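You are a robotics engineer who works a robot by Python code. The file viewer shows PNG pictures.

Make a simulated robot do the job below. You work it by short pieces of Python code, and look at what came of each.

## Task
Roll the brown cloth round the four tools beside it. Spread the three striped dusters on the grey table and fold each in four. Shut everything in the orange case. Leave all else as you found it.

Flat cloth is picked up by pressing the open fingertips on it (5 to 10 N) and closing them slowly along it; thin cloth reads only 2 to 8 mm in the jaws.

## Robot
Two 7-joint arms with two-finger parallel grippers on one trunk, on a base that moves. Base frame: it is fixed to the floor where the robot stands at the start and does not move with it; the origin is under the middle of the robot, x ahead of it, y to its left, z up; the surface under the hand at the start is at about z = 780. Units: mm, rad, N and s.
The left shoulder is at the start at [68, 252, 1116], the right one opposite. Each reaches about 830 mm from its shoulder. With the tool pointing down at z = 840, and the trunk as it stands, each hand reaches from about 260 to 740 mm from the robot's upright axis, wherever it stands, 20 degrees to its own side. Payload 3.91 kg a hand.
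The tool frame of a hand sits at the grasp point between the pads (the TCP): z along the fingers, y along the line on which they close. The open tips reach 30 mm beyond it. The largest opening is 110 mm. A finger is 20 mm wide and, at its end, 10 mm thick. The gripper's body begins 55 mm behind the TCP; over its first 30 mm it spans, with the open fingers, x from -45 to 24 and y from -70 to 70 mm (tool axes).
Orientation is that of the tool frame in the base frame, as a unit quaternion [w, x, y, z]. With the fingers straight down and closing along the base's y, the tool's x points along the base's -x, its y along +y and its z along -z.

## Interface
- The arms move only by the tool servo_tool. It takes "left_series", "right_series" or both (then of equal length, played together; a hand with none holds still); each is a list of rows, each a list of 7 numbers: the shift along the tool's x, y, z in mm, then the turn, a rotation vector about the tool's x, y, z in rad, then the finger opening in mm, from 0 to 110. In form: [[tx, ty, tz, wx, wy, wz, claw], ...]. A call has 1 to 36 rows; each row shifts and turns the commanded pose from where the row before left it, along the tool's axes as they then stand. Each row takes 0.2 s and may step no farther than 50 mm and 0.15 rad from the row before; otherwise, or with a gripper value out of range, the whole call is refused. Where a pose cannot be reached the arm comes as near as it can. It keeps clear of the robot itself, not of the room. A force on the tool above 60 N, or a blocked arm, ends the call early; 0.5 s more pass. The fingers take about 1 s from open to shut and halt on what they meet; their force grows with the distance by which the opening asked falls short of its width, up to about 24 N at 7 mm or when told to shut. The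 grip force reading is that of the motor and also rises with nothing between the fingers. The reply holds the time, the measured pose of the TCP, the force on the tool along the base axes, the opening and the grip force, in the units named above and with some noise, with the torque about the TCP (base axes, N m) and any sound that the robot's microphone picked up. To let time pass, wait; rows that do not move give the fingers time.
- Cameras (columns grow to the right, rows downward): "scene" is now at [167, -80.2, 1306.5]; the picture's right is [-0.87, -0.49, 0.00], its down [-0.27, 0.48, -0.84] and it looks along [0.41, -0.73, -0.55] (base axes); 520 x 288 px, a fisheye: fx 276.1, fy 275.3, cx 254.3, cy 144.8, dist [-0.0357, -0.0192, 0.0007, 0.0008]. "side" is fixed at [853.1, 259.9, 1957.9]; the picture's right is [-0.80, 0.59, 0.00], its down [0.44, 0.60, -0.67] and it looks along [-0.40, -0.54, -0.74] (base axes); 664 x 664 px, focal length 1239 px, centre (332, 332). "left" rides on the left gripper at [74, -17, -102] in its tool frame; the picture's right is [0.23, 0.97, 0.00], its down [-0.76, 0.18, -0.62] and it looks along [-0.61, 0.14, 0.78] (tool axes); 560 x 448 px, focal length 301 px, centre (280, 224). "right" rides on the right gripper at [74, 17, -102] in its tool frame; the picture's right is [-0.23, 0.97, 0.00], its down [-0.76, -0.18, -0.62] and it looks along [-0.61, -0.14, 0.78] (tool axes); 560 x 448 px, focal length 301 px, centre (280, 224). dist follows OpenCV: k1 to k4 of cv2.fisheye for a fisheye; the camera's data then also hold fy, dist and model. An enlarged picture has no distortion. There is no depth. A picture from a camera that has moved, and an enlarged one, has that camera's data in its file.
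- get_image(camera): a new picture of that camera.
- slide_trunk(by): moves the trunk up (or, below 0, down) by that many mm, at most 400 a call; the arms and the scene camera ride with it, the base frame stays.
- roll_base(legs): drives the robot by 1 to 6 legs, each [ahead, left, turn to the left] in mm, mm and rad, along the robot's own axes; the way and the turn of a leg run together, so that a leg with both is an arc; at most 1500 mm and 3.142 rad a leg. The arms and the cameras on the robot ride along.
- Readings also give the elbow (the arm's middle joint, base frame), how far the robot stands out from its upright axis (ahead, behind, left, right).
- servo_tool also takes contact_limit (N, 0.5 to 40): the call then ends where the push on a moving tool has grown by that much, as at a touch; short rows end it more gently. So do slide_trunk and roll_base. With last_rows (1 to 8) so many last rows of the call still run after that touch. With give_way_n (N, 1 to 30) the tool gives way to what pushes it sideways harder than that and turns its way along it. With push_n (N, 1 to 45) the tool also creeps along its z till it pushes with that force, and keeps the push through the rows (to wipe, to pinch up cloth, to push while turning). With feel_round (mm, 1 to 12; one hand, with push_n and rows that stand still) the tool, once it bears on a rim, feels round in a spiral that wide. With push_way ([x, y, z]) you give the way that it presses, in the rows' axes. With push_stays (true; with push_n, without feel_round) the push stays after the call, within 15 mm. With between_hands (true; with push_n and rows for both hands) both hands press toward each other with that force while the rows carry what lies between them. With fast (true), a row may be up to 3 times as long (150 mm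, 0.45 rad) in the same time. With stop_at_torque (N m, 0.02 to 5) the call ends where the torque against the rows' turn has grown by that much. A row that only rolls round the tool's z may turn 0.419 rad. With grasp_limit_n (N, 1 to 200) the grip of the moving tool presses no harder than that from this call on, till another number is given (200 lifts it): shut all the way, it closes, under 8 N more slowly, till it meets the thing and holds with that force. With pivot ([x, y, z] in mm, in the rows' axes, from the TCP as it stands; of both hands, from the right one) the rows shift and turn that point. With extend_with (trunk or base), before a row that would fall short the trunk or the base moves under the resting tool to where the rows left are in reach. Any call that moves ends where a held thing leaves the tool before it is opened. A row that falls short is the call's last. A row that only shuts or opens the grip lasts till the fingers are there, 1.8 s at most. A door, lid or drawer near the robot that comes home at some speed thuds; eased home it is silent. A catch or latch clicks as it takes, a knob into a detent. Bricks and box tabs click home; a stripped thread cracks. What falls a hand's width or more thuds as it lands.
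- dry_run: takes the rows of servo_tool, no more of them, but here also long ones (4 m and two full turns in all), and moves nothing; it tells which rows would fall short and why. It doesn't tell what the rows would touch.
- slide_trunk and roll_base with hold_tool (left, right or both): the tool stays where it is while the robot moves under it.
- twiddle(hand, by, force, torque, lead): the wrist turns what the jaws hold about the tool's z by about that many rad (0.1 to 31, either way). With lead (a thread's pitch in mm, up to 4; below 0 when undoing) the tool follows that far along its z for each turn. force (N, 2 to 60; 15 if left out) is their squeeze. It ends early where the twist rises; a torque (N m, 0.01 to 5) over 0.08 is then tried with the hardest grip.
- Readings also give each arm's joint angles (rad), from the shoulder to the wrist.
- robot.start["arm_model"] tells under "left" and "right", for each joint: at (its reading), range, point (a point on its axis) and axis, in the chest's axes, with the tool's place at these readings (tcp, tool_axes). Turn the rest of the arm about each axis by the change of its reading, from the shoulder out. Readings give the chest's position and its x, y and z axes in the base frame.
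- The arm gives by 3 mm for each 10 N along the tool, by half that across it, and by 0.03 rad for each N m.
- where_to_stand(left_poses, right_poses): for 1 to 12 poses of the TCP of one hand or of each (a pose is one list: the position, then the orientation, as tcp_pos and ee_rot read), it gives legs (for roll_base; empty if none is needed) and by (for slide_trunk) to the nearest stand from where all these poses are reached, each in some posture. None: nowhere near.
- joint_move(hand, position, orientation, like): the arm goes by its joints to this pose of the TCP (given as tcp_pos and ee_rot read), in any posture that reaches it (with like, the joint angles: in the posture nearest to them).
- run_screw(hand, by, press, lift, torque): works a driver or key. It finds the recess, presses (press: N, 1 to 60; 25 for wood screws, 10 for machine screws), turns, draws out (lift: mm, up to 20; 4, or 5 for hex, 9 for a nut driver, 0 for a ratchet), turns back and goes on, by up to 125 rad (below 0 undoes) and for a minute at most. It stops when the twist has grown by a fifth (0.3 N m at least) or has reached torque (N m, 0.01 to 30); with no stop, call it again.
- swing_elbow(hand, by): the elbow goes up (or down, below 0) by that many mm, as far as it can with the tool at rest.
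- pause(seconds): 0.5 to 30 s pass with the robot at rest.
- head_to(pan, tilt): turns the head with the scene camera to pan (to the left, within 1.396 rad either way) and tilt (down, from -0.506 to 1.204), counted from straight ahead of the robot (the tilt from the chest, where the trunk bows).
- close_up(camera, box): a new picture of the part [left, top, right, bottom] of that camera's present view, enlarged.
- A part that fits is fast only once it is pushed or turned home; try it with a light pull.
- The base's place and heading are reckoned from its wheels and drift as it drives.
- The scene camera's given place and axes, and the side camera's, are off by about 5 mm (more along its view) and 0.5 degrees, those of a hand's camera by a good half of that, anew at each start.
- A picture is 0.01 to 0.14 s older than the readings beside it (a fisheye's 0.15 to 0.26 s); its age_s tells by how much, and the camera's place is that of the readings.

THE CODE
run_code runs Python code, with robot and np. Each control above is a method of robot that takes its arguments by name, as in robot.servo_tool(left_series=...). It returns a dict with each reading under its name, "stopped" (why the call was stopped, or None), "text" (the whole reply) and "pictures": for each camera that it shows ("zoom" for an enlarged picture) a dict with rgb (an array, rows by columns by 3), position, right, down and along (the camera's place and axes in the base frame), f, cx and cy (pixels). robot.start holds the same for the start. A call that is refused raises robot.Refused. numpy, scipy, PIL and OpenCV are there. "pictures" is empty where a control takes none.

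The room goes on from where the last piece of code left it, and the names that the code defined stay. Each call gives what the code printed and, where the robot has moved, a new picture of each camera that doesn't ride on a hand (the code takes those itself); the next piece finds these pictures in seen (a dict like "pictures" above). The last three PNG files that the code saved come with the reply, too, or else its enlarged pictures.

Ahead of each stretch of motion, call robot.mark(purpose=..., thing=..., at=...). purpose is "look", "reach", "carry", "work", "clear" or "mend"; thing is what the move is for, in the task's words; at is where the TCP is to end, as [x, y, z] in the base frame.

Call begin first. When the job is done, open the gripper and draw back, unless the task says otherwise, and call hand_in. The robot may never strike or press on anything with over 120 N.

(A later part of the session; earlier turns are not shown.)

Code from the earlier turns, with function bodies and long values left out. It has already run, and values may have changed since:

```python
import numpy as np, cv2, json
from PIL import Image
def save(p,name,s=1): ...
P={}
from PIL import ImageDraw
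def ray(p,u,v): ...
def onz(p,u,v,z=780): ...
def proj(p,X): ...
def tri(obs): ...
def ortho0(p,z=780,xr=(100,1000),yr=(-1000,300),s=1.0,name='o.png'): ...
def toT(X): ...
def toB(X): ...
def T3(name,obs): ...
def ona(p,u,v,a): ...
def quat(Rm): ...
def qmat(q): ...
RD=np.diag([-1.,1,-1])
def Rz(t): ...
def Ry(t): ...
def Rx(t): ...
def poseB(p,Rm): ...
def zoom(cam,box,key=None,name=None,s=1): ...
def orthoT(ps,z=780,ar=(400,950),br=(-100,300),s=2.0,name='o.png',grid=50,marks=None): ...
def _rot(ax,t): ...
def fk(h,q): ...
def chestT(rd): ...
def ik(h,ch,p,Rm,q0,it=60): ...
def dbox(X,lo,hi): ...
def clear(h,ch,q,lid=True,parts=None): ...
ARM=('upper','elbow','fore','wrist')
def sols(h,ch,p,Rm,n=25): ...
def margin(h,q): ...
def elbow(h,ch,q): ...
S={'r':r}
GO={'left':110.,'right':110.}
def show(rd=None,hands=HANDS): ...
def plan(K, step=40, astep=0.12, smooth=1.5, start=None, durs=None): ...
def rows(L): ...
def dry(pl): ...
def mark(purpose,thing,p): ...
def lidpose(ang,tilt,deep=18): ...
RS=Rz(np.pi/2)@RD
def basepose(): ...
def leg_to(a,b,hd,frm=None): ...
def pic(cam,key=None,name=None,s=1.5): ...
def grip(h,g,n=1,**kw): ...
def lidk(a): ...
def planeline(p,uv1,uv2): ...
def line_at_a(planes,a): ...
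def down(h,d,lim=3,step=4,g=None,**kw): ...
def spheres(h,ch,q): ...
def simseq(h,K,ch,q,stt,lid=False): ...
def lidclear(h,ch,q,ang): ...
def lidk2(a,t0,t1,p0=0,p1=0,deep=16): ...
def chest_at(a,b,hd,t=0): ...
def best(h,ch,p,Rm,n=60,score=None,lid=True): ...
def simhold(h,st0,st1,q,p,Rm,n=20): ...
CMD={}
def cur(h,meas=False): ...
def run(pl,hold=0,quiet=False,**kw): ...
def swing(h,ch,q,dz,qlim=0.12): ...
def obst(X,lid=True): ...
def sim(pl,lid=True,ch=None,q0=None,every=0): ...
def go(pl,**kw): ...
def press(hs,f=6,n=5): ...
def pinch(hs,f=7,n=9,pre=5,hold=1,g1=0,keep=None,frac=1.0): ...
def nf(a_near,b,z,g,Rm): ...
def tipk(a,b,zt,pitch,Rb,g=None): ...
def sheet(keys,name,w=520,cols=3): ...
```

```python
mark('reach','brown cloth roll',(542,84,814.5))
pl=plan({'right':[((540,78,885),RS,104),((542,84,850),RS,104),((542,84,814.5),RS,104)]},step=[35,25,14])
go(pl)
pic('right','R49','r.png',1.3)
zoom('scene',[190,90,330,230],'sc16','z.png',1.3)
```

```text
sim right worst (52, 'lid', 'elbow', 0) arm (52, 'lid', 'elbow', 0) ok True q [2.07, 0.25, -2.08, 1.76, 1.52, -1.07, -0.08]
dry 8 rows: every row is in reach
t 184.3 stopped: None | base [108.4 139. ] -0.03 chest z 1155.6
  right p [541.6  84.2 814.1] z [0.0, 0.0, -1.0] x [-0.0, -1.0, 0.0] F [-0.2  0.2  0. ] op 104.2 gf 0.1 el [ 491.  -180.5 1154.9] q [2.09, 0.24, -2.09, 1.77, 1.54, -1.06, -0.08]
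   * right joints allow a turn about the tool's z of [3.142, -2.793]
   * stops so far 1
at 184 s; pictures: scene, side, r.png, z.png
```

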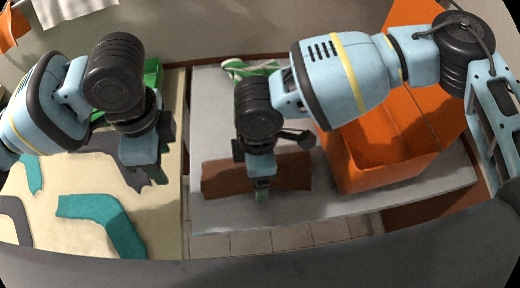

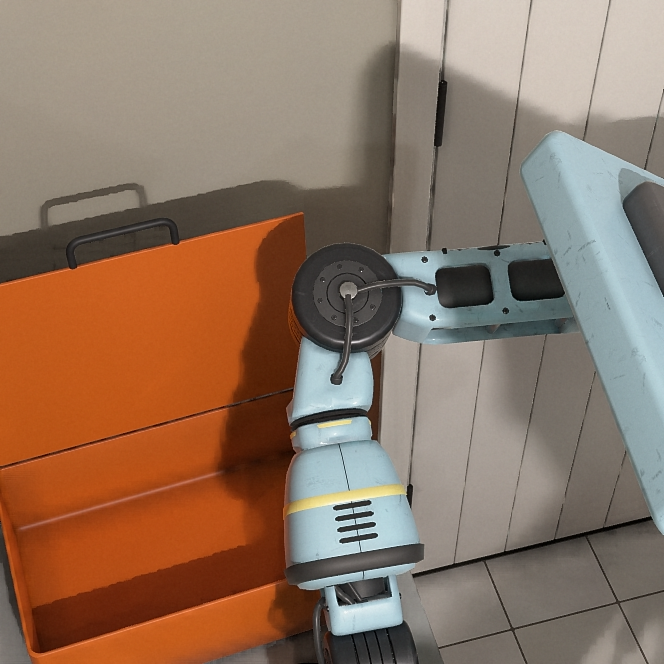

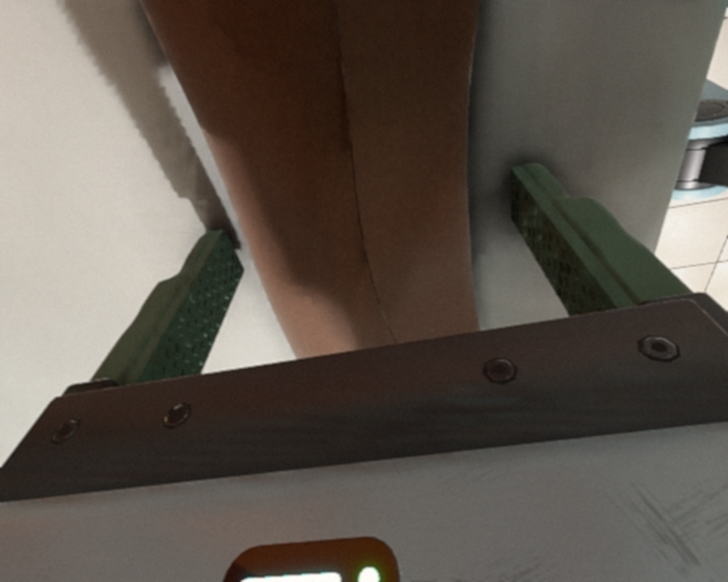

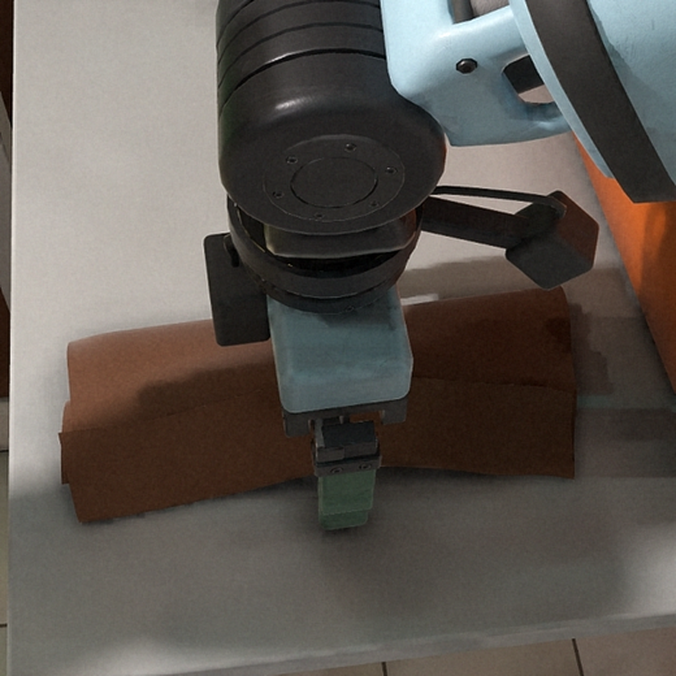

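```python
rw=[[0,0,0,0,0,0,float(g)] for g in [92,80,70,60,50,40,28,14,0,0]]
S['r']=robot.servo_tool(right_series=rw,grasp_limit_n=13);GO['right']=0;show(S['r'],['right'])
pic('right','R50','r.png',1.3)
zoom('scene',[190,90,330,230],'sc17','z.png',1.3)
```

```text
t 189.5 stopped: None | base [108.4 139. ] -0.032 chest z 1155.6
  right p [541.6  84.5 814.6] z [0.0, 0.0, -1.0] x [-0.0, -1.0, 0.0] F [-0.3 -0.   2.2] op 32.4 gf 11.8 el [ 491.  -180.5 1154.9] q [2.09, 0.24, -2.09, 1.77, 1.54, -1.06, -0.08]
   * left_mean force [-0.49, 0.07, -0.07]
   * right_mean force [-0.21, 0.22, 0.38]
   * right joints allow a turn about the tool's z of [3.142, -2.793]
   * stops so far 1
at 190 s; pictures: scene, side, r.png, z.png
```

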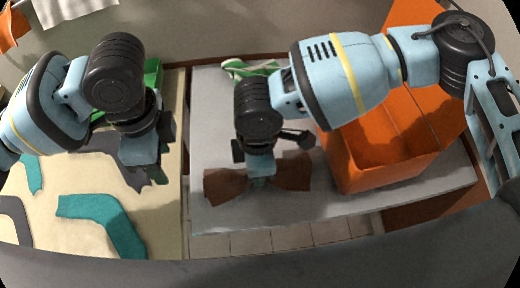

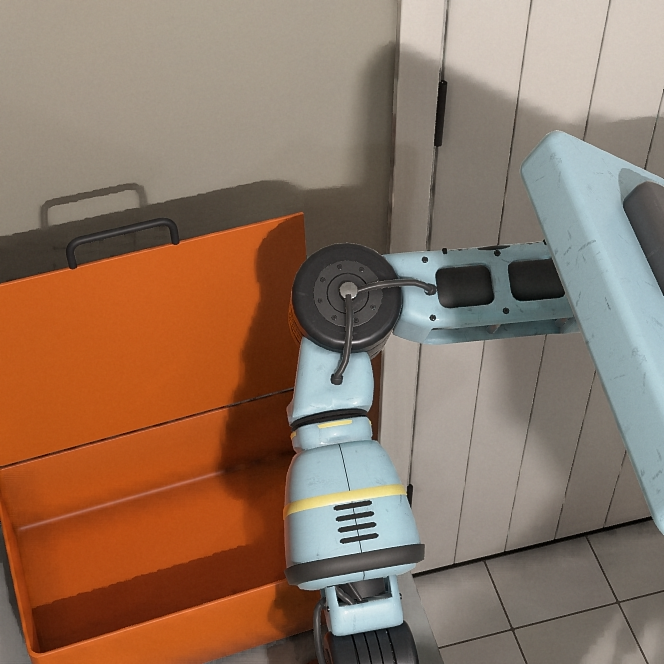

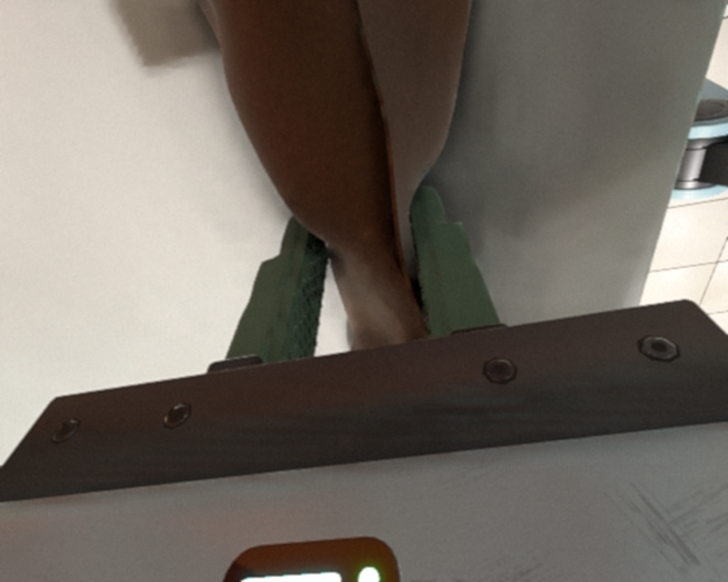

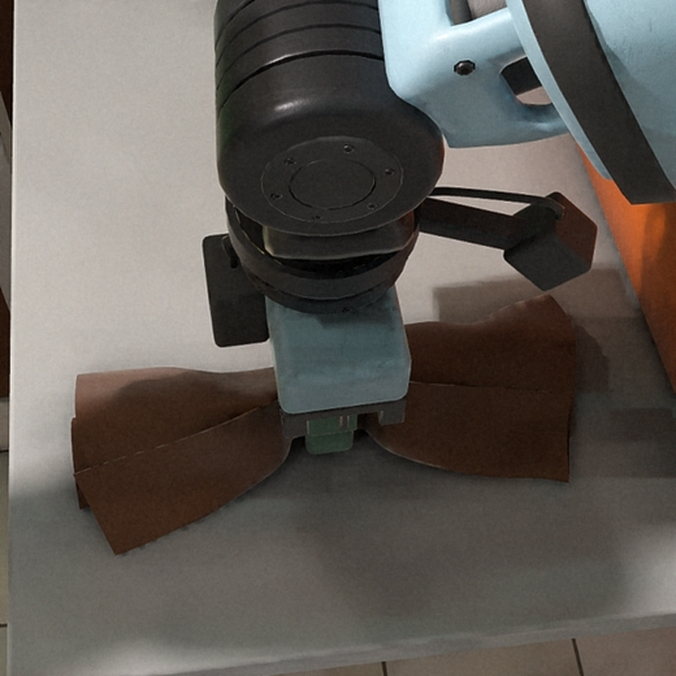

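```python
for a1,z1,t in [(600,875,1.35),(620,880,1.35),(570,875,1.35)]:
    pl=plan({'right':[((545,84,840),Ry(-0.1)@RS,0),((a1,84,z1),Ry(-t)@RS,0)]},step=[14,25],astep=0.13)
    sim(pl,every=3);dry(pl)
print([ (j['range']) for j in robot.start['arm_model']['right']['joints']] if 'joints' in robot.start['arm_model']['right'] else robot.start['arm_model']['right'])
```

```text
right 0 True [541.6  84.5 814.6] el [ 491.  -180.2 1155.3] [2.09, 0.24, -2.09, 1.77, 1.54, -1.06, -0.07] (63, 'caseL', 'cam')
    right 3 True [547.5  84.  840.9] el [ 488.8 -182.2 1182.2] [2.18, 0.24, -2.11, 1.89, 1.38, -1.06, 0.09] (73, 'caseL', 'cam')
    right 6 True [564.4  84.  852.4] el [ 490.1 -166.7 1193.8] [2.22, 0.19, -2.2, 2.04, 0.89, -1.16, 0.51] (70, 'caseL', 'cam')
    right 9 True [581.5  84.  863.2] el [ 494.9 -140.6 1178.2] [2.18, 0.11, -2.3, 2.09, 0.49, -1.44, 0.78] (63, 'caseL', 'cam')
    right 12 True [598.   84.  873.7] el [ 497.1 -107.3 1151.5] [2.1, 0.0, -2.43, 2.02, 0.2, -1.73, 0.92] (50, 'table', 'body')
    right 13 True [600.  84. 875.] el [ 497.  -103.2 1147.9] [2.09, -0.01, -2.45, 2.01, 0.17, -1.76, 0.93] (48, 'table', 'body')
 sim right worst (48, 'table', 'body', 13) arm (73, 'caseN', 'fore', 13) ok True q [2.09, -0.01, -2.45, 2.01, 0.17, -1.76, 0.93]
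dry 13 rows: every row is in reach
    right 0 True [541.6  84.5 814.6] el [ 491.  -180.2 1155.3] [2.09, 0.24, -2.09, 1.77, 1.54, -1.06, -0.07] (63, 'caseL', 'cam')
    right 3 True [548.5  84.  841.2] el [ 488.8 -182.2 1182.2] [2.18, 0.24, -2.11, 1.89, 1.38, -1.06, 0.09] (73, 'caseL', 'cam')
    right 6 True [571.5  84.  854.1] el [ 489.8 -167.9 1194.7] [2.22, 0.2, -2.2, 2.02, 0.9, -1.14, 0.48] (70, 'caseL', 'cam')
    right 9 True [594.8  84.  866.5] el [ 494.3 -144.9 1180.7] [2.18, 0.12, -2.29, 2.06, 0.49, -1.4, 0.75] (63, 'caseL', 'cam')
    right 12 True [617.3  84.  878.5] el [ 497.2 -115.1 1155.8] [2.12, 0.02, -2.42, 1.98, 0.2, -1.67, 0.89] (54, 'table', 'body')
    right 13 True [620.  84. 880.] el [ 497.2 -111.3 1152.4] [2.11, 0.01, -2.43, 1.97, 0.17, -1.7, 0.9] (53, 'table', 'body')
 sim right worst (53, 'table', 'body', 13) arm (72, 'caseL', 'fore', 13) ok True q [2.11, 0.01, -2.43, 1.97, 0.17, -1.7, 0.9]
dry 13 rows: every row is in reach
    right 0 True [541.6  84.5 814.6] el [ 491.  -180.2 1155.3] [2.09, 0.24, -2.09, 1.77, 1.54, -1.06, -0.07] (63, 'caseL', 'cam')
    right 3 True [546.1  84.  840.9] el [ 488.8 -182.2 1182.4] [2.18, 0.24, -2.11, 1.89, 1.38, -1.06, 0.1] (73, 'caseL', 'cam')
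    right 6 True [553.8  84.  852.4] el [ 490.3 -165.1 1194.3] [2.22, 0.19, -2.2, 2.07, 0.88, -1.18, 0.54] (70, 'caseL', 'cam')
    right 9 True [561.6  84.  863.2] el [ 495.4 -133.9 1177.8] [2.17, 0.09, -2.31, 2.14, 0.49, -1.49, 0.82] (64, 'caseL', 'cam')
    right 12 True [569.1  84.  873.7] el [ 496.6  -94.8 1149.7] [2.1, -0.04, -2.45, 2.09, 0.23, -1.82, 0.97] (50, 'table', 'body')
    right 13 True [570.  84. 875.] el [ 496.2  -90.  1145.8] [2.09, -0.05, -2.46, 2.08, 0.2, -1.86, 0.98] (48, 'table', 'body')
 sim right worst (48, 'table', 'body', 13) arm (80, 'caseL', 'fore', 13) ok True q [2.09, -0.05, -2.46, 2.08, 0.2, -1.86, 0.98]
dry 13 rows: every row is in reach
{'at': [0.64141, 2.26823, 0.23649, 1.74515, 2.33595, -1.7736, 0.29723], 'range': [[-1.15192, 2.96706], [-0.40143, 2.56563], [-2.56563, 2.56563], [0.03491, 2.51327], [-2.86234, 2.86234], [-2.00713, 2.00713], [-3.00197, 3.00197]], 'point': [[20.0, -182.0, 0.0], [20.0, -252.0, 0.0], [-18.4, -328.5, 51.4], [-87.8, -502.6, 193.0], [-24.1, -496.8, 273.5], [128.0, -438.0, 404.1], [154.3, -438.2, 355.8]], 'axis': [[0.0, -1.0, 0.0], [-0.8012, 0.0, -0.5984], [-0.3843, -0.7665, 0.5146], [-0.6336, 0.6244, 0.4568], [0.728, 0.2812, 0.6253], [0.2499, -0.9581, 0.1399], [0.4788, -0.0033, -0.8779]], 'slides': [False, False, False, False, False, False, False], 'tcp': [219.0, -438.7, 237.3], 'tool_axes': [[-0.8779, 0.0067, -0.4788], [0.0075, 1.0, 0.0003], [0.4788, -0.0033, -0.8779]]}
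at 190 s; pictures: scene, side
```

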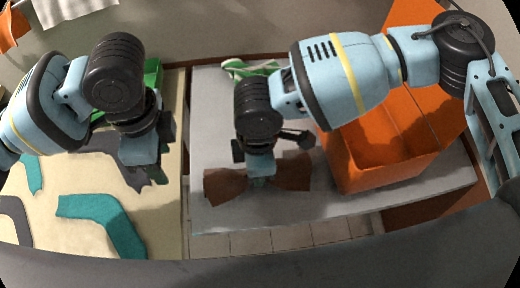

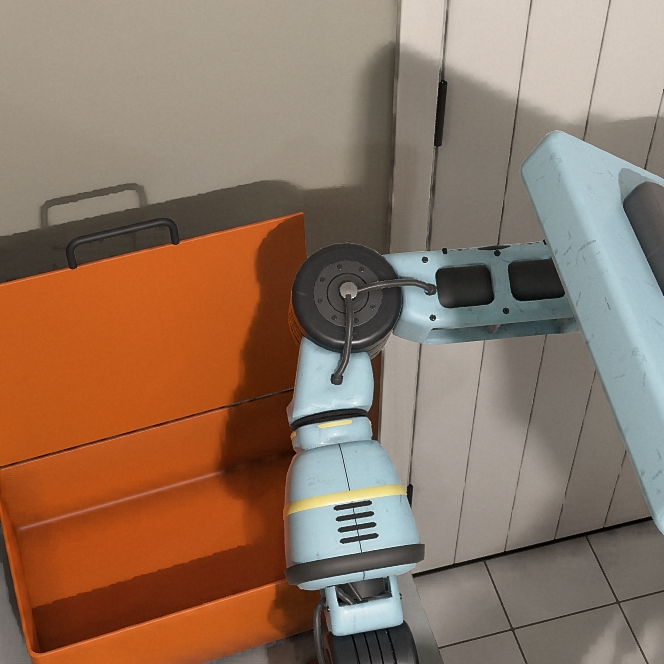

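```python
mark('work','brown cloth roll',(610,84,870))
pl=plan({'right':[((550,84,840),Ry(-0.25)@RS,0)]},step=10,astep=0.1)
go(pl,hold=2)
pic('right','R51','r.png',1.3)
zoom('scene',[190,90,330,230],'sc18','z.png',1.3)
```

```text
sim right worst (63, 'caseL', 'cam', 0) arm (94, 'lid', 'elbow', 0) ok True q [2.19, 0.23, -2.14, 1.93, 1.25, -1.06, 0.21]
dry 5 rows: every row is in reach
t 191.2 stopped: None | base [108.4 139. ] -0.03 chest z 1155.6
  right p [550.4  83.7 839.7] z [0.25, -0.0, -0.97] x [0.01, -1.0, 0.0] F [-0.1 -0.  -0.9] op 9.4 gf 11.3 el [ 488.8 -180.2 1181.8] q [2.18, 0.24, -2.13, 1.94, 1.24, -1.07, 0.2]
   * left_mean force [-0.47, 0.06, -0.06]
   * right_mean force [-0.15, 0.22, -0.6]
   * right joints allow a turn about the tool's z of [3.491, -3.316]
   * stops so far 1
at 192 s; pictures: scene, side, r.png, z.png
```

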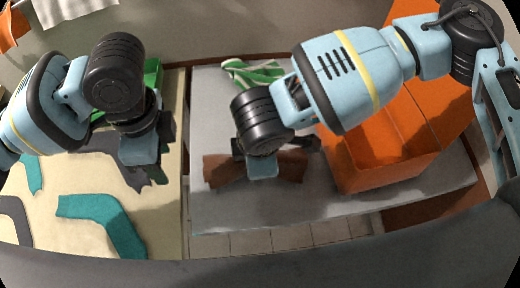

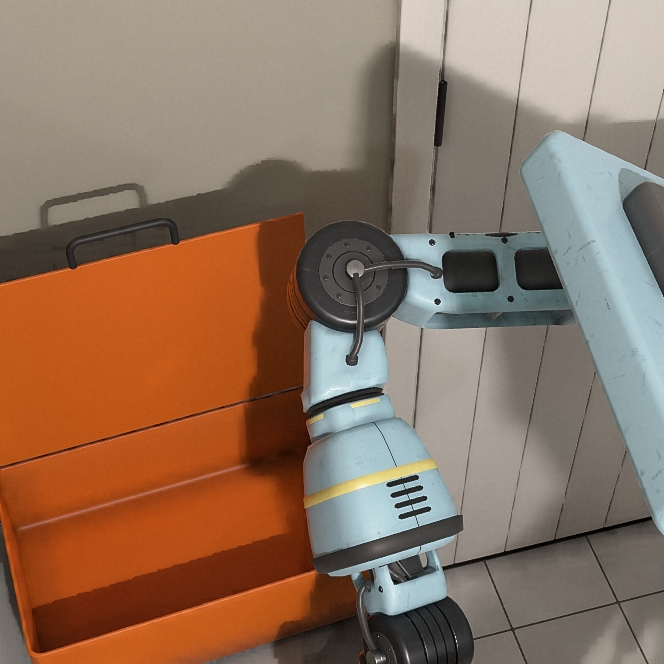

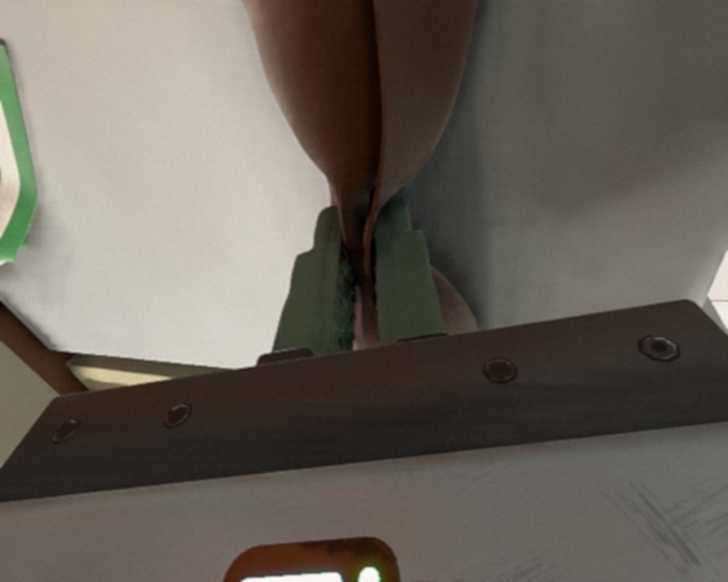

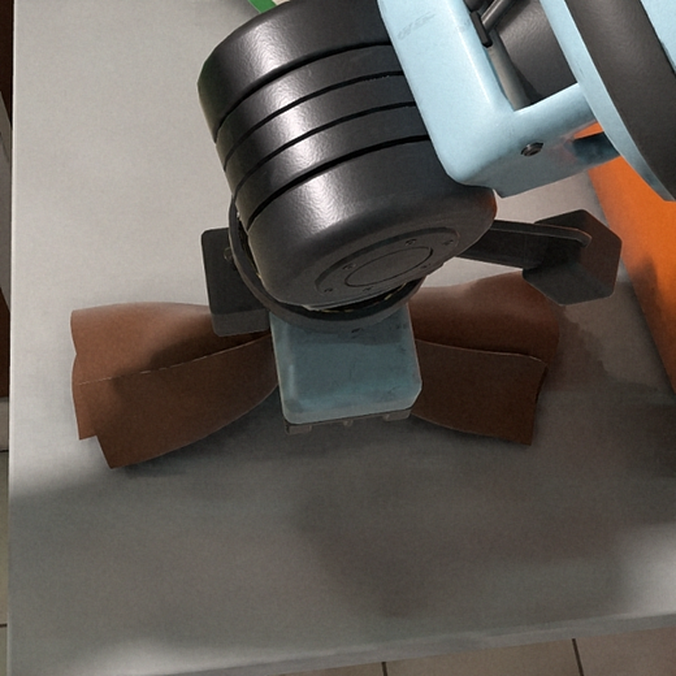

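```python
p=pic('left','L21','l.png',1.5)
zoom('scene',[205,140,265,205],'sc19','a.png',1.2)
zoom('right',[180,0,400,220],'R52','r.png',1.2)
print(S['r']['right_ft_force'],S['r'].get('right_ft_torque'),[k for k in S['r'] if 'right' in k])
```

```text
[-0.1, 0.0, -0.9] None ['right_tcp_pos', 'right_ee_rot', 'right_ft_force', 'right_mean force', 'right_torque', 'right_opening', 'right_grip_force', 'right_joint angles', 'right_elbow', "right joints allow a turn about the tool's z of"]
at 192 s; pictures: l.png, a.png, r.png
```

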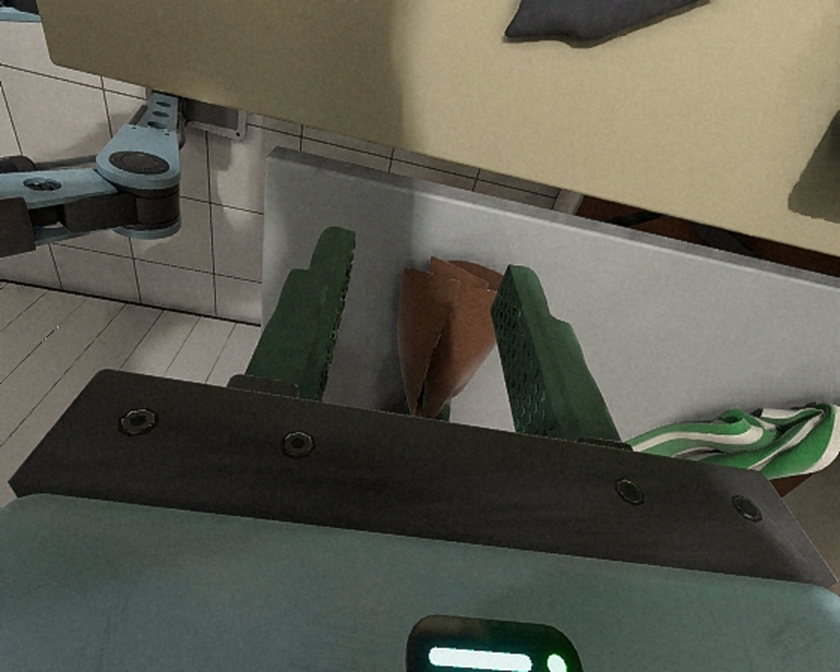

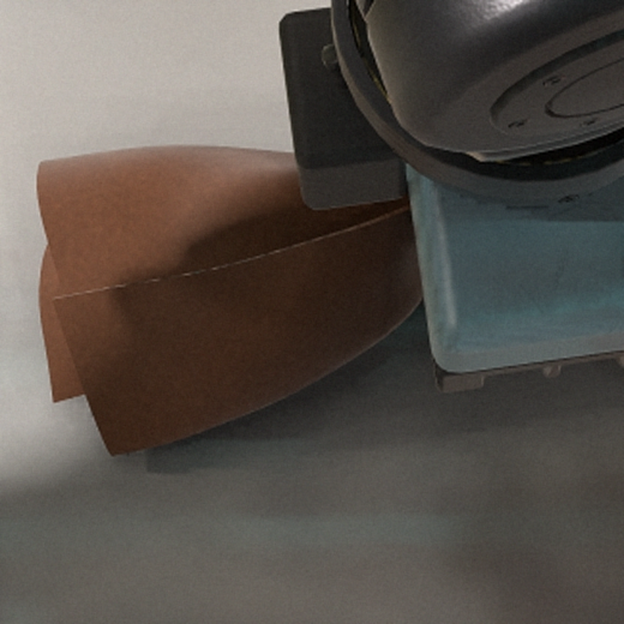

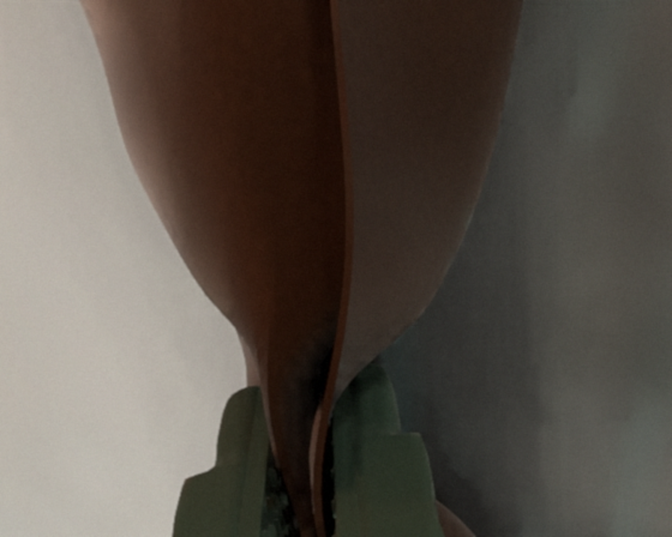

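```python
k=tipk(590,84,821,1.2,RS,0)
mark('work','brown cloth roll',k[0])
pl=plan({'right':[tipk(572,84,815,0.7,RS,0),k]},step=15,astep=0.12)
sim(pl,every=2)
go(pl,hold=1)
pic('right','R53','r.png',1.3)
zoom('scene',[190,90,330,230],'sc20','z.png',1.3)
pic('left','L22','l.png',1.3)
```

```text
right 0 True [550.4  83.7 839.7] el [ 489.4 -180.6 1182.1] [2.18, 0.24, -2.13, 1.94, 1.24, -1.07, 0.2] (71, 'caseL', 'cam')
    right 2 True [551.1  83.8 839.2] el [ 490.4 -174.9 1182.8] [2.18, 0.22, -2.16, 2.0, 1.05, -1.11, 0.37] (68, 'caseL', 'cam')
    right 4 True [552.3  83.9 838.3] el [ 493.4 -161.1 1174.4] [2.16, 0.18, -2.22, 2.08, 0.75, -1.25, 0.61] (64, 'caseL', 'cam')
    right 6 True [555.3  84.  836.2] el [ 496.4 -141.7 1156.9] [2.11, 0.11, -2.29, 2.11, 0.51, -1.43, 0.77] (50, 'table', 'body')
    right 8 True [559.5  84.  833.5] el [ 497.3 -118.4 1134.2] [2.05, 0.04, -2.38, 2.08, 0.31, -1.63, 0.89] (29, 'table', 'body')
    right 10 True [562.   84.  831.9] el [ 496.1 -103.8 1119.1] [2.01, -0.01, -2.44, 2.04, 0.21, -1.75, 0.94] (16, 'table', 'body')
 sim right worst (16, 'table', 'body', 10) arm (65, 'caseN', 'fore', 10) ok True q [2.01, -0.01, -2.44, 2.04, 0.21, -1.75, 0.94]
 sim right worst (16, 'table', 'body', 10) arm (65, 'caseN', 'fore', 10) ok True q [2.01, -0.01, -2.44, 2.04, 0.21, -1.75, 0.94]
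dry 10 rows: every row is in reach
t 194.0 stopped: None | base [108.4 139. ] -0.032 chest z 1156.1
  right p [561.7  83.9 832.2] z [0.93, 0.0, -0.36] x [0.0, -1.0, 0.0] F [-0.2  0.3 -1.1] op 8.1 gf 11.8 el [ 493.8 -122.6 1103. ] q [1.95, 0.05, -2.38, 2.04, 0.15, -1.76, 0.85]
   * right joints allow a turn about the tool's z of [3.84, -4.014]
   * stops so far 1
at 195 s; pictures: scene, side, r.png, z.png, l.png
```

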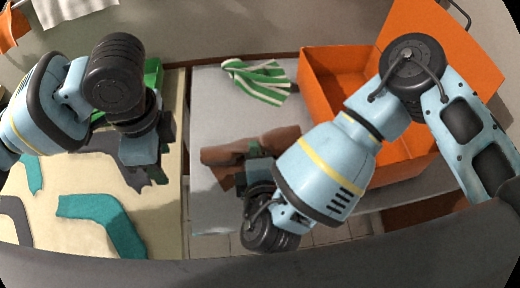

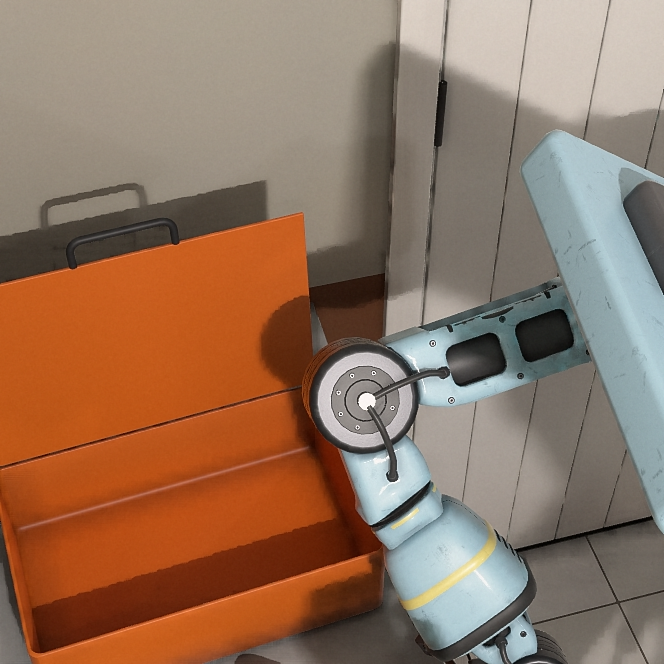

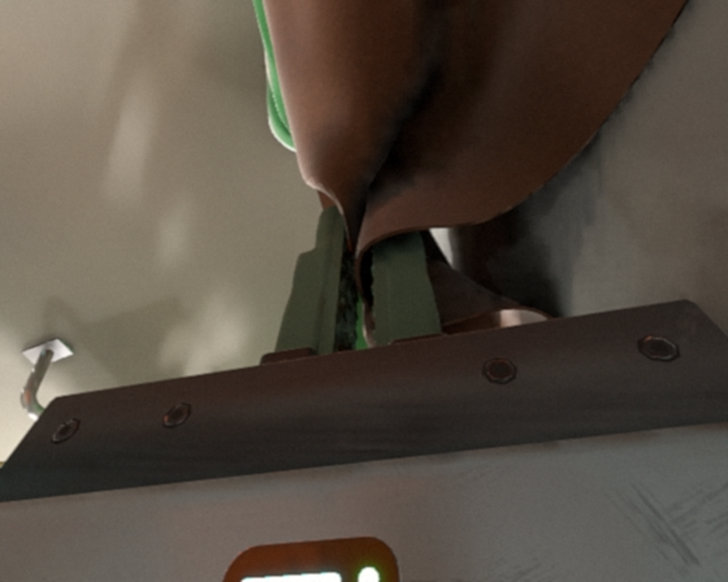

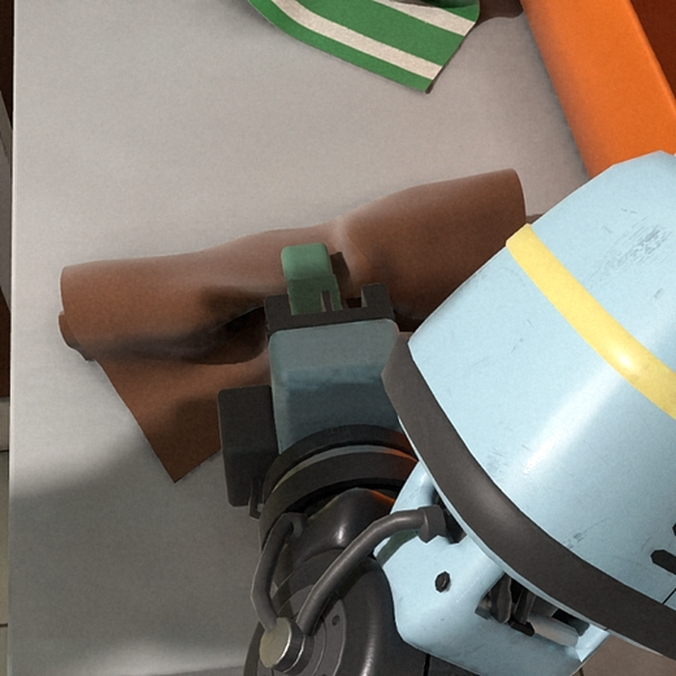

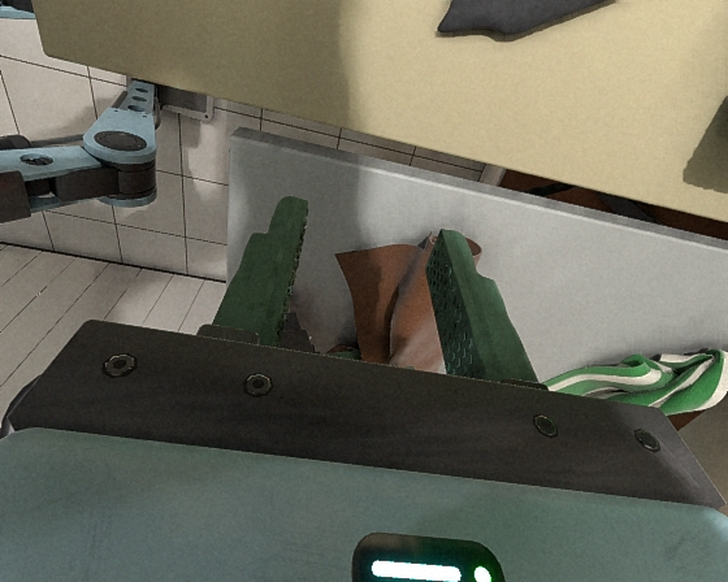

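```python
sd=pic('side','sd_c','s.png',1.3)
sc=zoom('scene',[280,0,480,200],'sc_c','z.png',1.5)
orthoT(sc,z=893,ar=(430,900),br=(-380,-20),s=2,name='a.png',grid=50)
```

```text
at 195 s; pictures: s.png, z.png, a.png
```

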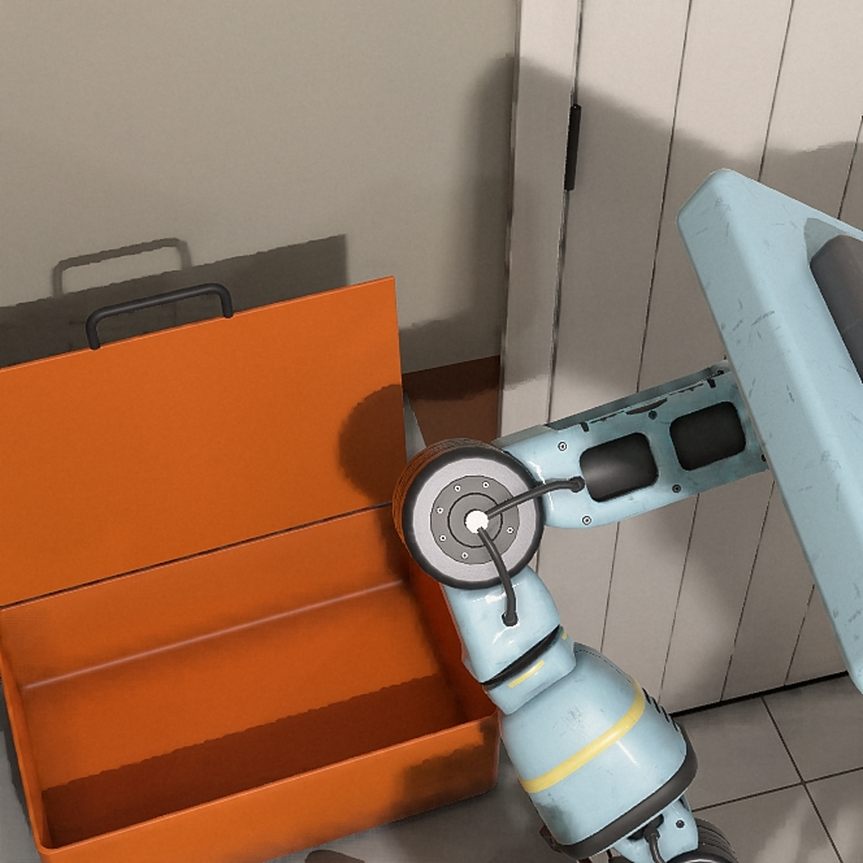

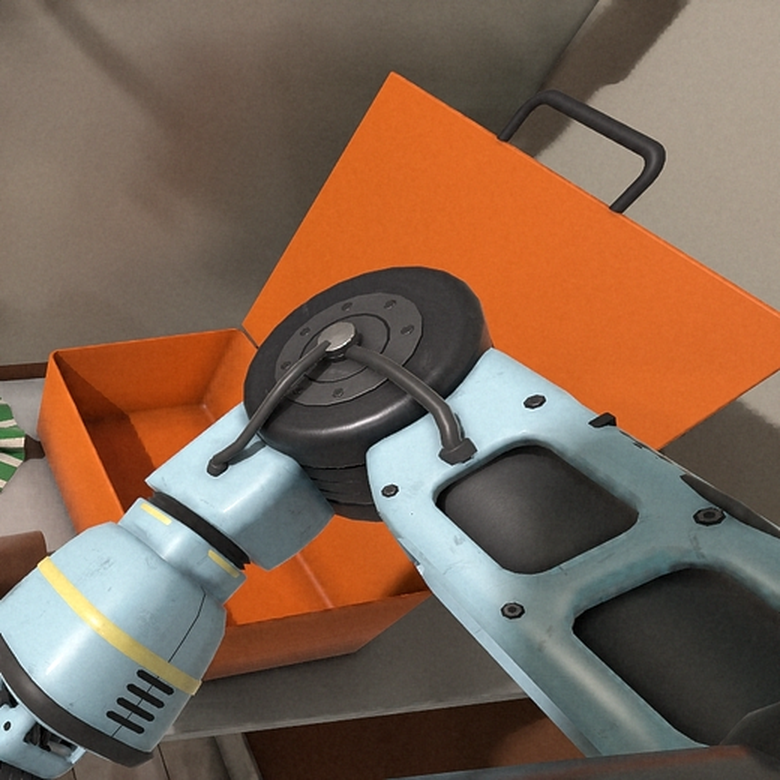

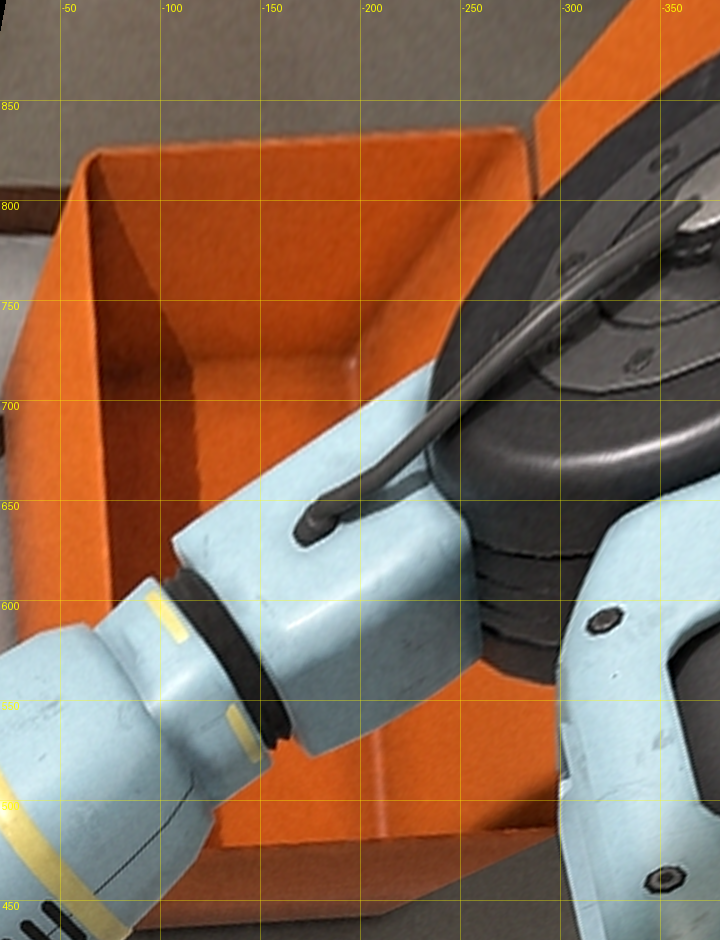

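```python
def tipR(p,Rm,g=None): return (np.array(p,float)-30*Rm[:,2],Rm,g)
RC=Rz(0.055)
q0=np.array(S['r']['right_joint angles']);ch0=chestT(S['r'])
def seqC(lean,pit,bt=-252):
    Rf=RC@Ry(-pit)@Rx(-lean)@RD
    return [tipR((595,80,880),Ry(-0.9)@RS,0),tipR((610,30,985),Rz(-0.5)@Ry(-0.7)@RS,0),tipR((650,-190,985),Rf,0),tipR((655,bt+25,900),Rf,0),tipR((655,bt,822),Rf,0)]
for lean,pit in [(0.5,0.0),(0.7,0.0),(0.5,0.25)]:
    print('lean',lean,pit);simseq('right',seqC(lean,pit),ch0,q0,cur('right')[:2]+(0,),lid=True)
```

```text
lean 0.5 0.0
   True [571.5  80.  898.6] el [ 490.8 -172.7 1180.4] [2.17, 0.21, -2.16, 2.18, 0.54, -1.5, 0.64] (16, 'table', 'body')
   True [ 593.    39.3 1007.9] el [ 473.8 -198.4 1238.9] [2.33, 0.3, -1.86, 2.04, 1.18, -1.67, 0.62] (76, 'caseL', 'cam')
   True [ 649.2 -175.6 1011.3] el [ 430.7 -304.6 1215. ] [2.29, 0.65, -1.87, 1.63, 1.45, -1.8, 0.83] (43, 'lid', 'elbow')
   True [ 654.2 -212.6  926.3] el [ 427.  -319.4 1175.5] [2.17, 0.71, -1.95, 1.6, 1.32, -1.65, 0.81] (12, 'lid', 'elbow')
   True [ 654.2 -237.6  848.3] el [ 426.8 -321.3 1138.9] [2.04, 0.71, -2.0, 1.52, 1.23, -1.5, 0.81] (-4, 'lid', 'elbow')
lean 0.7 0.0
   True [571.5  80.  898.6] el [ 490.8 -172.7 1180.4] [2.17, 0.21, -2.16, 2.18, 0.54, -1.5, 0.64] (16, 'table', 'body')
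   True [ 593.    39.3 1007.9] el [ 473.8 -198.4 1238.9] [2.33, 0.3, -1.86, 2.04, 1.18, -1.67, 0.62] (76, 'caseL', 'cam')
   True [ 648.9 -170.7 1007.9] el [ 446.7 -278.4 1218. ] [2.3, 0.56, -1.95, 1.63, 1.37, -1.89, 0.89] (50, 'lid', 'elbow')
   True [ 653.9 -207.7  922.9] el [ 445.5 -292.5 1176.6] [2.17, 0.61, -2.03, 1.59, 1.25, -1.74, 0.89] (13, 'lid', 'elbow')
   True [ 653.9 -232.7  844.9] el [ 446.3 -293.3 1136.9] [2.04, 0.61, -2.08, 1.5, 1.15, -1.61, 0.91] (-5, 'lid', 'elbow')
lean 0.5 0.25
   True [571.5  80.  898.6] el [ 490.8 -172.7 1180.4] [2.17, 0.21, -2.16, 2.18, 0.54, -1.5, 0.64] (16, 'table', 'body')
   True [ 593.    39.3 1007.9] el [ 473.8 -198.4 1238.9] [2.33, 0.3, -1.86, 2.04, 1.18, -1.67, 0.62] (76, 'caseL', 'cam')
   True [ 642.7 -176.  1010.5] el [ 411.1 -330.9 1211.3] [2.3, 0.75, -1.86, 1.84, 1.27, -1.72, 1.03] (45, 'lid', 'elbow')
   True [ 647.7 -213.   925.5] el [ 404.5 -346.  1172.5] [2.17, 0.81, -1.95, 1.81, 1.12, -1.56, 1.03] (17, 'lid', 'fore')
   True [ 647.7 -238.   847.5] el [ 403.6 -348.1 1137.7] [2.03, 0.82, -2.01, 1.73, 1.0, -1.41, 1.06] (5, 'lid', 'fore')
at 195 s; pictures: none, as the robot has not moved
```

```python
print(basepose(),ch0[0],chest_at(*basepose(),t=30)[0])
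q1,st1=simseq('right',[tipR((595,80,880),Ry(-0.9)@RS,0),tipR((605,70,985),Rz(-0.3)@Ry(-0.7)@RS,0)],ch0,q0,cur('right')[:2]+(0,),lid=True)
for (a,b,hd) in [(108,139,-0.2),(104,130,-0.25),(100,125,-0.32),(100,100,-0.3)]:
    ch=chest_at(a,b,hd,30);x,Rm,_,_=fk('right',q1);st=(ch[0]+ch[1]@x,ch[1]@Rm,0)
    print('stand',a,b,hd,'tcp after',st[0],clear('right',ch,q1))
    for lean,pit in [(0.5,0.0),(0.5,0.2)]:
        simseq('right',seqC(lean,pit)[2:],ch,q1,st,lid=True)
```

```text
(np.float64(108.3899031197326), np.float64(139.04808125858833), -0.03200000000000003) [ 152.8  136.1 1156.1] [ 142.   138.  1157.7]
   True [571.5  80.  898.6] el [ 490.8 -172.7 1180.4] [2.17, 0.21, -2.16, 2.18, 0.54, -1.5, 0.64] (16, 'table', 'body')
   True [ 586.5   75.7 1007.9] el [ 475.7 -182.9 1244.8] [2.35, 0.26, -1.86, 2.06, 1.14, -1.58, 0.52] (76, 'caseL', 'cam')
stand 108 139 -0.2 tcp after [ 561.6   -1.1 1020.1] (118, 'lid', 'elbow')
   True [ 649.2 -175.6 1011.3] el [ 399.4 -268.8 1216.4] [2.23, 0.36, -1.86, 1.35, 1.45, -1.74, 0.68] (77, 'lid', 'elbow')
   True [ 654.2 -212.6  926.3] el [ 398.5 -283.  1173.1] [2.1, 0.4, -1.93, 1.32, 1.35, -1.59, 0.67] (47, 'lid', 'elbow')
   True [ 654.2 -237.6  848.3] el [ 398.3 -284.  1131.3] [1.98, 0.4, -1.98, 1.23, 1.28, -1.46, 0.66] (34, 'lid', 'body')
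   True [ 644.  -175.9 1010.8] el [ 383.4 -296.6 1216.2] [2.24, 0.45, -1.85, 1.55, 1.31, -1.65, 0.87] (76, 'lid', 'elbow')
   True [ 649.  -212.9  925.8] el [ 380.5 -311.1 1173.6] [2.11, 0.5, -1.92, 1.52, 1.2, -1.51, 0.87] (47, 'lid', 'fore')
   True [ 649.  -237.9  847.8] el [ 379.8 -313.  1133.4] [1.98, 0.5, -1.98, 1.44, 1.1, -1.37, 0.88] (32, 'lid', 'fore')
stand 104 130 -0.25 tcp after [ 550.   -32.6 1020.1] (118, 'lid', 'elbow')
   True [ 649.2 -175.6 1011.3] el [ 392.  -259.4 1212.9] [2.22, 0.25, -1.85, 1.25, 1.45, -1.73, 0.64] (84, 'lid', 'elbow')
   True [ 654.2 -212.6  926.3] el [ 391.4 -273.8 1168.7] [2.09, 0.29, -1.92, 1.21, 1.36, -1.59, 0.63] (56, 'lid', 'elbow')
   True [ 654.2 -237.6  848.3] el [ 390.8 -274.4 1125.7] [1.96, 0.29, -1.97, 1.12, 1.29, -1.46, 0.62] (34, 'lid', 'body')
   True [ 644.  -175.9 1010.8] el [ 376.6 -289.6 1213.9] [2.22, 0.35, -1.83, 1.47, 1.32, -1.64, 0.84] (82, 'lid', 'elbow')
   True [ 649.  -212.9  925.8] el [ 374.2 -304.5 1170.4] [2.09, 0.4, -1.91, 1.43, 1.2, -1.5, 0.84] (53, 'lid', 'fore')
   True [ 649.  -237.9  847.8] el [ 373.  -306.4 1129. ] [1.97, 0.4, -1.96, 1.35, 1.11, -1.37, 0.85] (34, 'lid', 'body')
stand 100 125 -0.32 tcp after [ 533.6  -68.4 1020.1] (130, 'lid', 'elbow')
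   True [ 649.2 -175.6 1011.3] el [ 379.8 -241.4 1207.3] [2.19, 0.11, -1.84, 1.1, 1.44, -1.72, 0.57] (99, 'lid', 'elbow')
   True [ 654.2 -212.6  926.3] el [ 379.6 -255.4 1162. ] [2.06, 0.15, -1.9, 1.06, 1.36, -1.58, 0.56] (69, 'lid', 'body')
   True [ 654.2 -237.6  848.3] el [ 378.6 -254.4 1117.4] [1.93, 0.14, -1.95, 0.97, 1.29, -1.45, 0.54] (34, 'lid', 'body')
   True [ 644.  -175.9 1010.8] el [ 364.6 -276.  1210.1] [2.2, 0.22, -1.81, 1.34, 1.31, -1.63, 0.78] (94, 'lid', 'elbow')
   True [ 649.  -212.9  925.8] el [ 362.7 -290.7 1165.6] [2.07, 0.27, -1.89, 1.31, 1.21, -1.48, 0.78] (64, 'lid', 'fore')
   True [ 649.  -237.9  847.8] el [ 361.3 -292.  1122.9] [1.95, 0.27, -1.95, 1.22, 1.13, -1.35, 0.78] (34, 'lid', 'body')
stand 100 100 -0.3 tcp after [ 537.4  -84.6 1020.1] (119, 'lid', 'elbow')
   True [ 649.2 -175.6 1011.3] el [ 388.7 -255.5 1207.6] [2.19, 0.09, -1.83, 1.12, 1.45, -1.74, 0.62] (85, 'lid', 'elbow')
   True [ 654.2 -212.6  926.3] el [ 388.4 -271.4 1162.7] [2.07, 0.14, -1.9, 1.09, 1.37, -1.6, 0.61] (57, 'lid', 'elbow')
   True [ 654.2 -237.6  848.3] el [ 386.9 -272.2 1118.8] [1.94, 0.14, -1.95, 1.01, 1.3, -1.47, 0.6] (34, 'lid', 'body')
   True [ 644.  -175.9 1010.8] el [ 375.5 -289.  1210.5] [2.2, 0.2, -1.81, 1.36, 1.32, -1.65, 0.83] (81, 'lid', 'elbow')
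   True [ 649.  -212.9  925.8] el [ 373.5 -305.5 1166.2] [2.08, 0.25, -1.89, 1.33, 1.22, -1.51, 0.83] (52, 'lid', 'fore')
   True [ 649.  -237.9  847.8] el [ 371.5 -308.  1123.7] [1.95, 0.26, -1.95, 1.26, 1.13, -1.38, 0.84] (34, 'lid', 'body')
at 195 s; pictures: none, as the robot has not moved
```

```python
Rf=RC@Rx(-0.5)@RD
mark('carry','brown cloth roll',tipR((655,-252,822),Rf)[0])
pl=plan({'right':[tipR((594,82,870),Ry(-0.95)@RS,0),tipR((605,70,985),Rz(-0.3)@Ry(-0.7)@RS,0)]},step=[14,22],astep=0.1)
go(pl,hold=2)
pic('right','R54','r.png',1.3)
zoom('scene',[190,40,350,200],'sc21','z.png',1.3)
```

```text
sim right worst (16, 'table', 'body', 0) arm (57, 'caseL', 'fore', 0) ok True q [2.33, 0.26, -1.84, 2.06, 1.13, -1.6, 0.52]
dry 12 rows: every row is in reach
t 198.2 stopped: None | base [108.4 139. ] -0.03 chest z 1156.2
  right p [ 586.4   75.  1008.1] z [0.61, -0.19, -0.76] x [-0.3, -0.95, -0.0] F [-0.1  0.3 -1.1] op 7.8 gf 10.8 el [ 477.  -185.7 1238.1] q [2.32, 0.26, -1.84, 2.06, 1.12, -1.6, 0.52]
   * left_mean force [-0.3, 0.37, 0.22]
   * right_mean force [0.05, 0.37, -1.13]
   * right joints allow a turn about the tool's z of [2.793, -3.665]
   * stops so far 1
at 199 s; pictures: scene, side, r.png, z.png
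```

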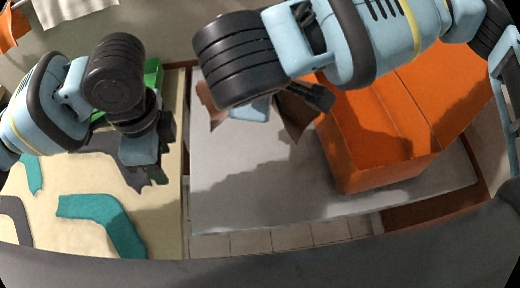

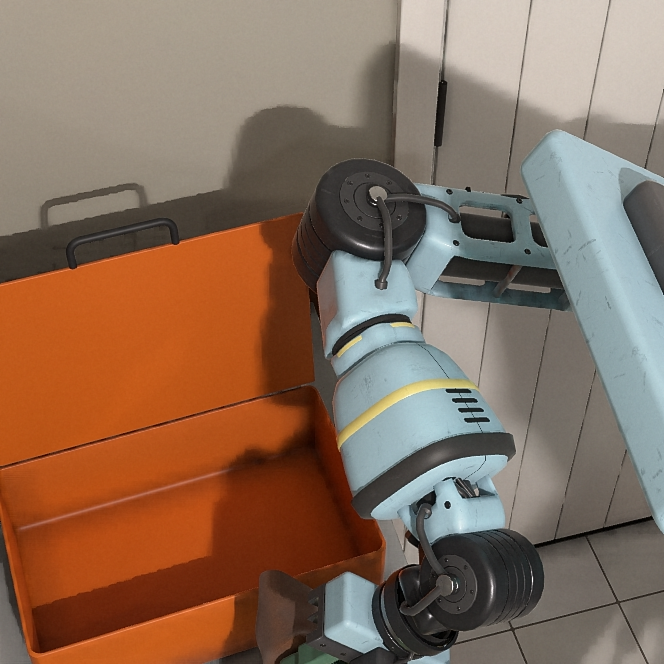

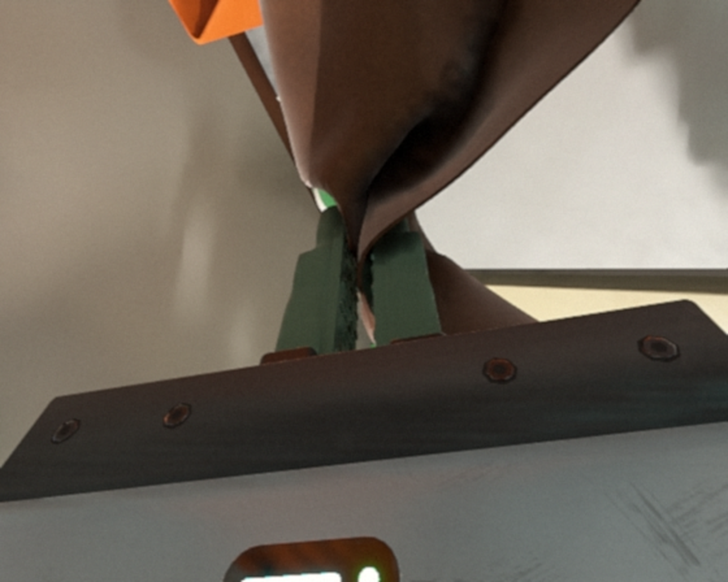

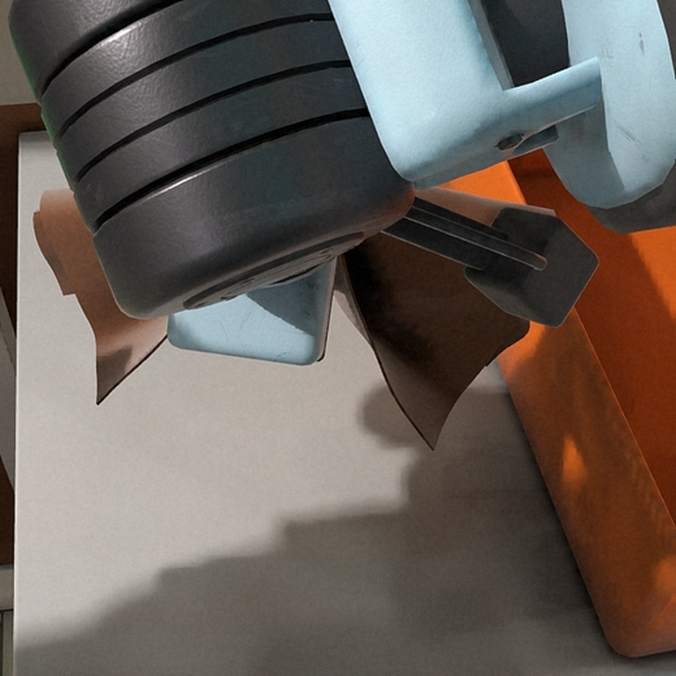

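```python
lg=leg_to(100,128,-0.29);print(lg)
S['r']=robot.roll_base(legs=[lg]);CMD.clear();show()
pic('right','R55','r.png',1.3)
```

```text
[-6.540988995867189, -12.278185911767617, -0.25999999999999995]
t 202.0 stopped: None | base [102.1 121.6] -0.291 chest z 1156.3
  left p [527.5 131.9 935.1] z [0.01, 0.0, -1.0] x [0.27, 0.96, 0.0] F [-0.4 -0.  -0.2] op 49.9 gf 0.1 el [ 546.9  435.6 1072.1] q [1.73, 0.63, -1.31, 2.12, 1.4, -1.76, -0.11]
  right p [ 545.   -59.1 1007.8] z [0.55, -0.35, -0.76] x [-0.54, -0.84, -0.0] F [-0.2  0.2 -1.2] op 7.6 gf 11.5 el [ 372.4 -281.3 1238.1] q [2.32, 0.26, -1.84, 2.06, 1.12, -1.6, 0.52]
   * stops so far 1
at 202 s; pictures: scene, side, r.png
```

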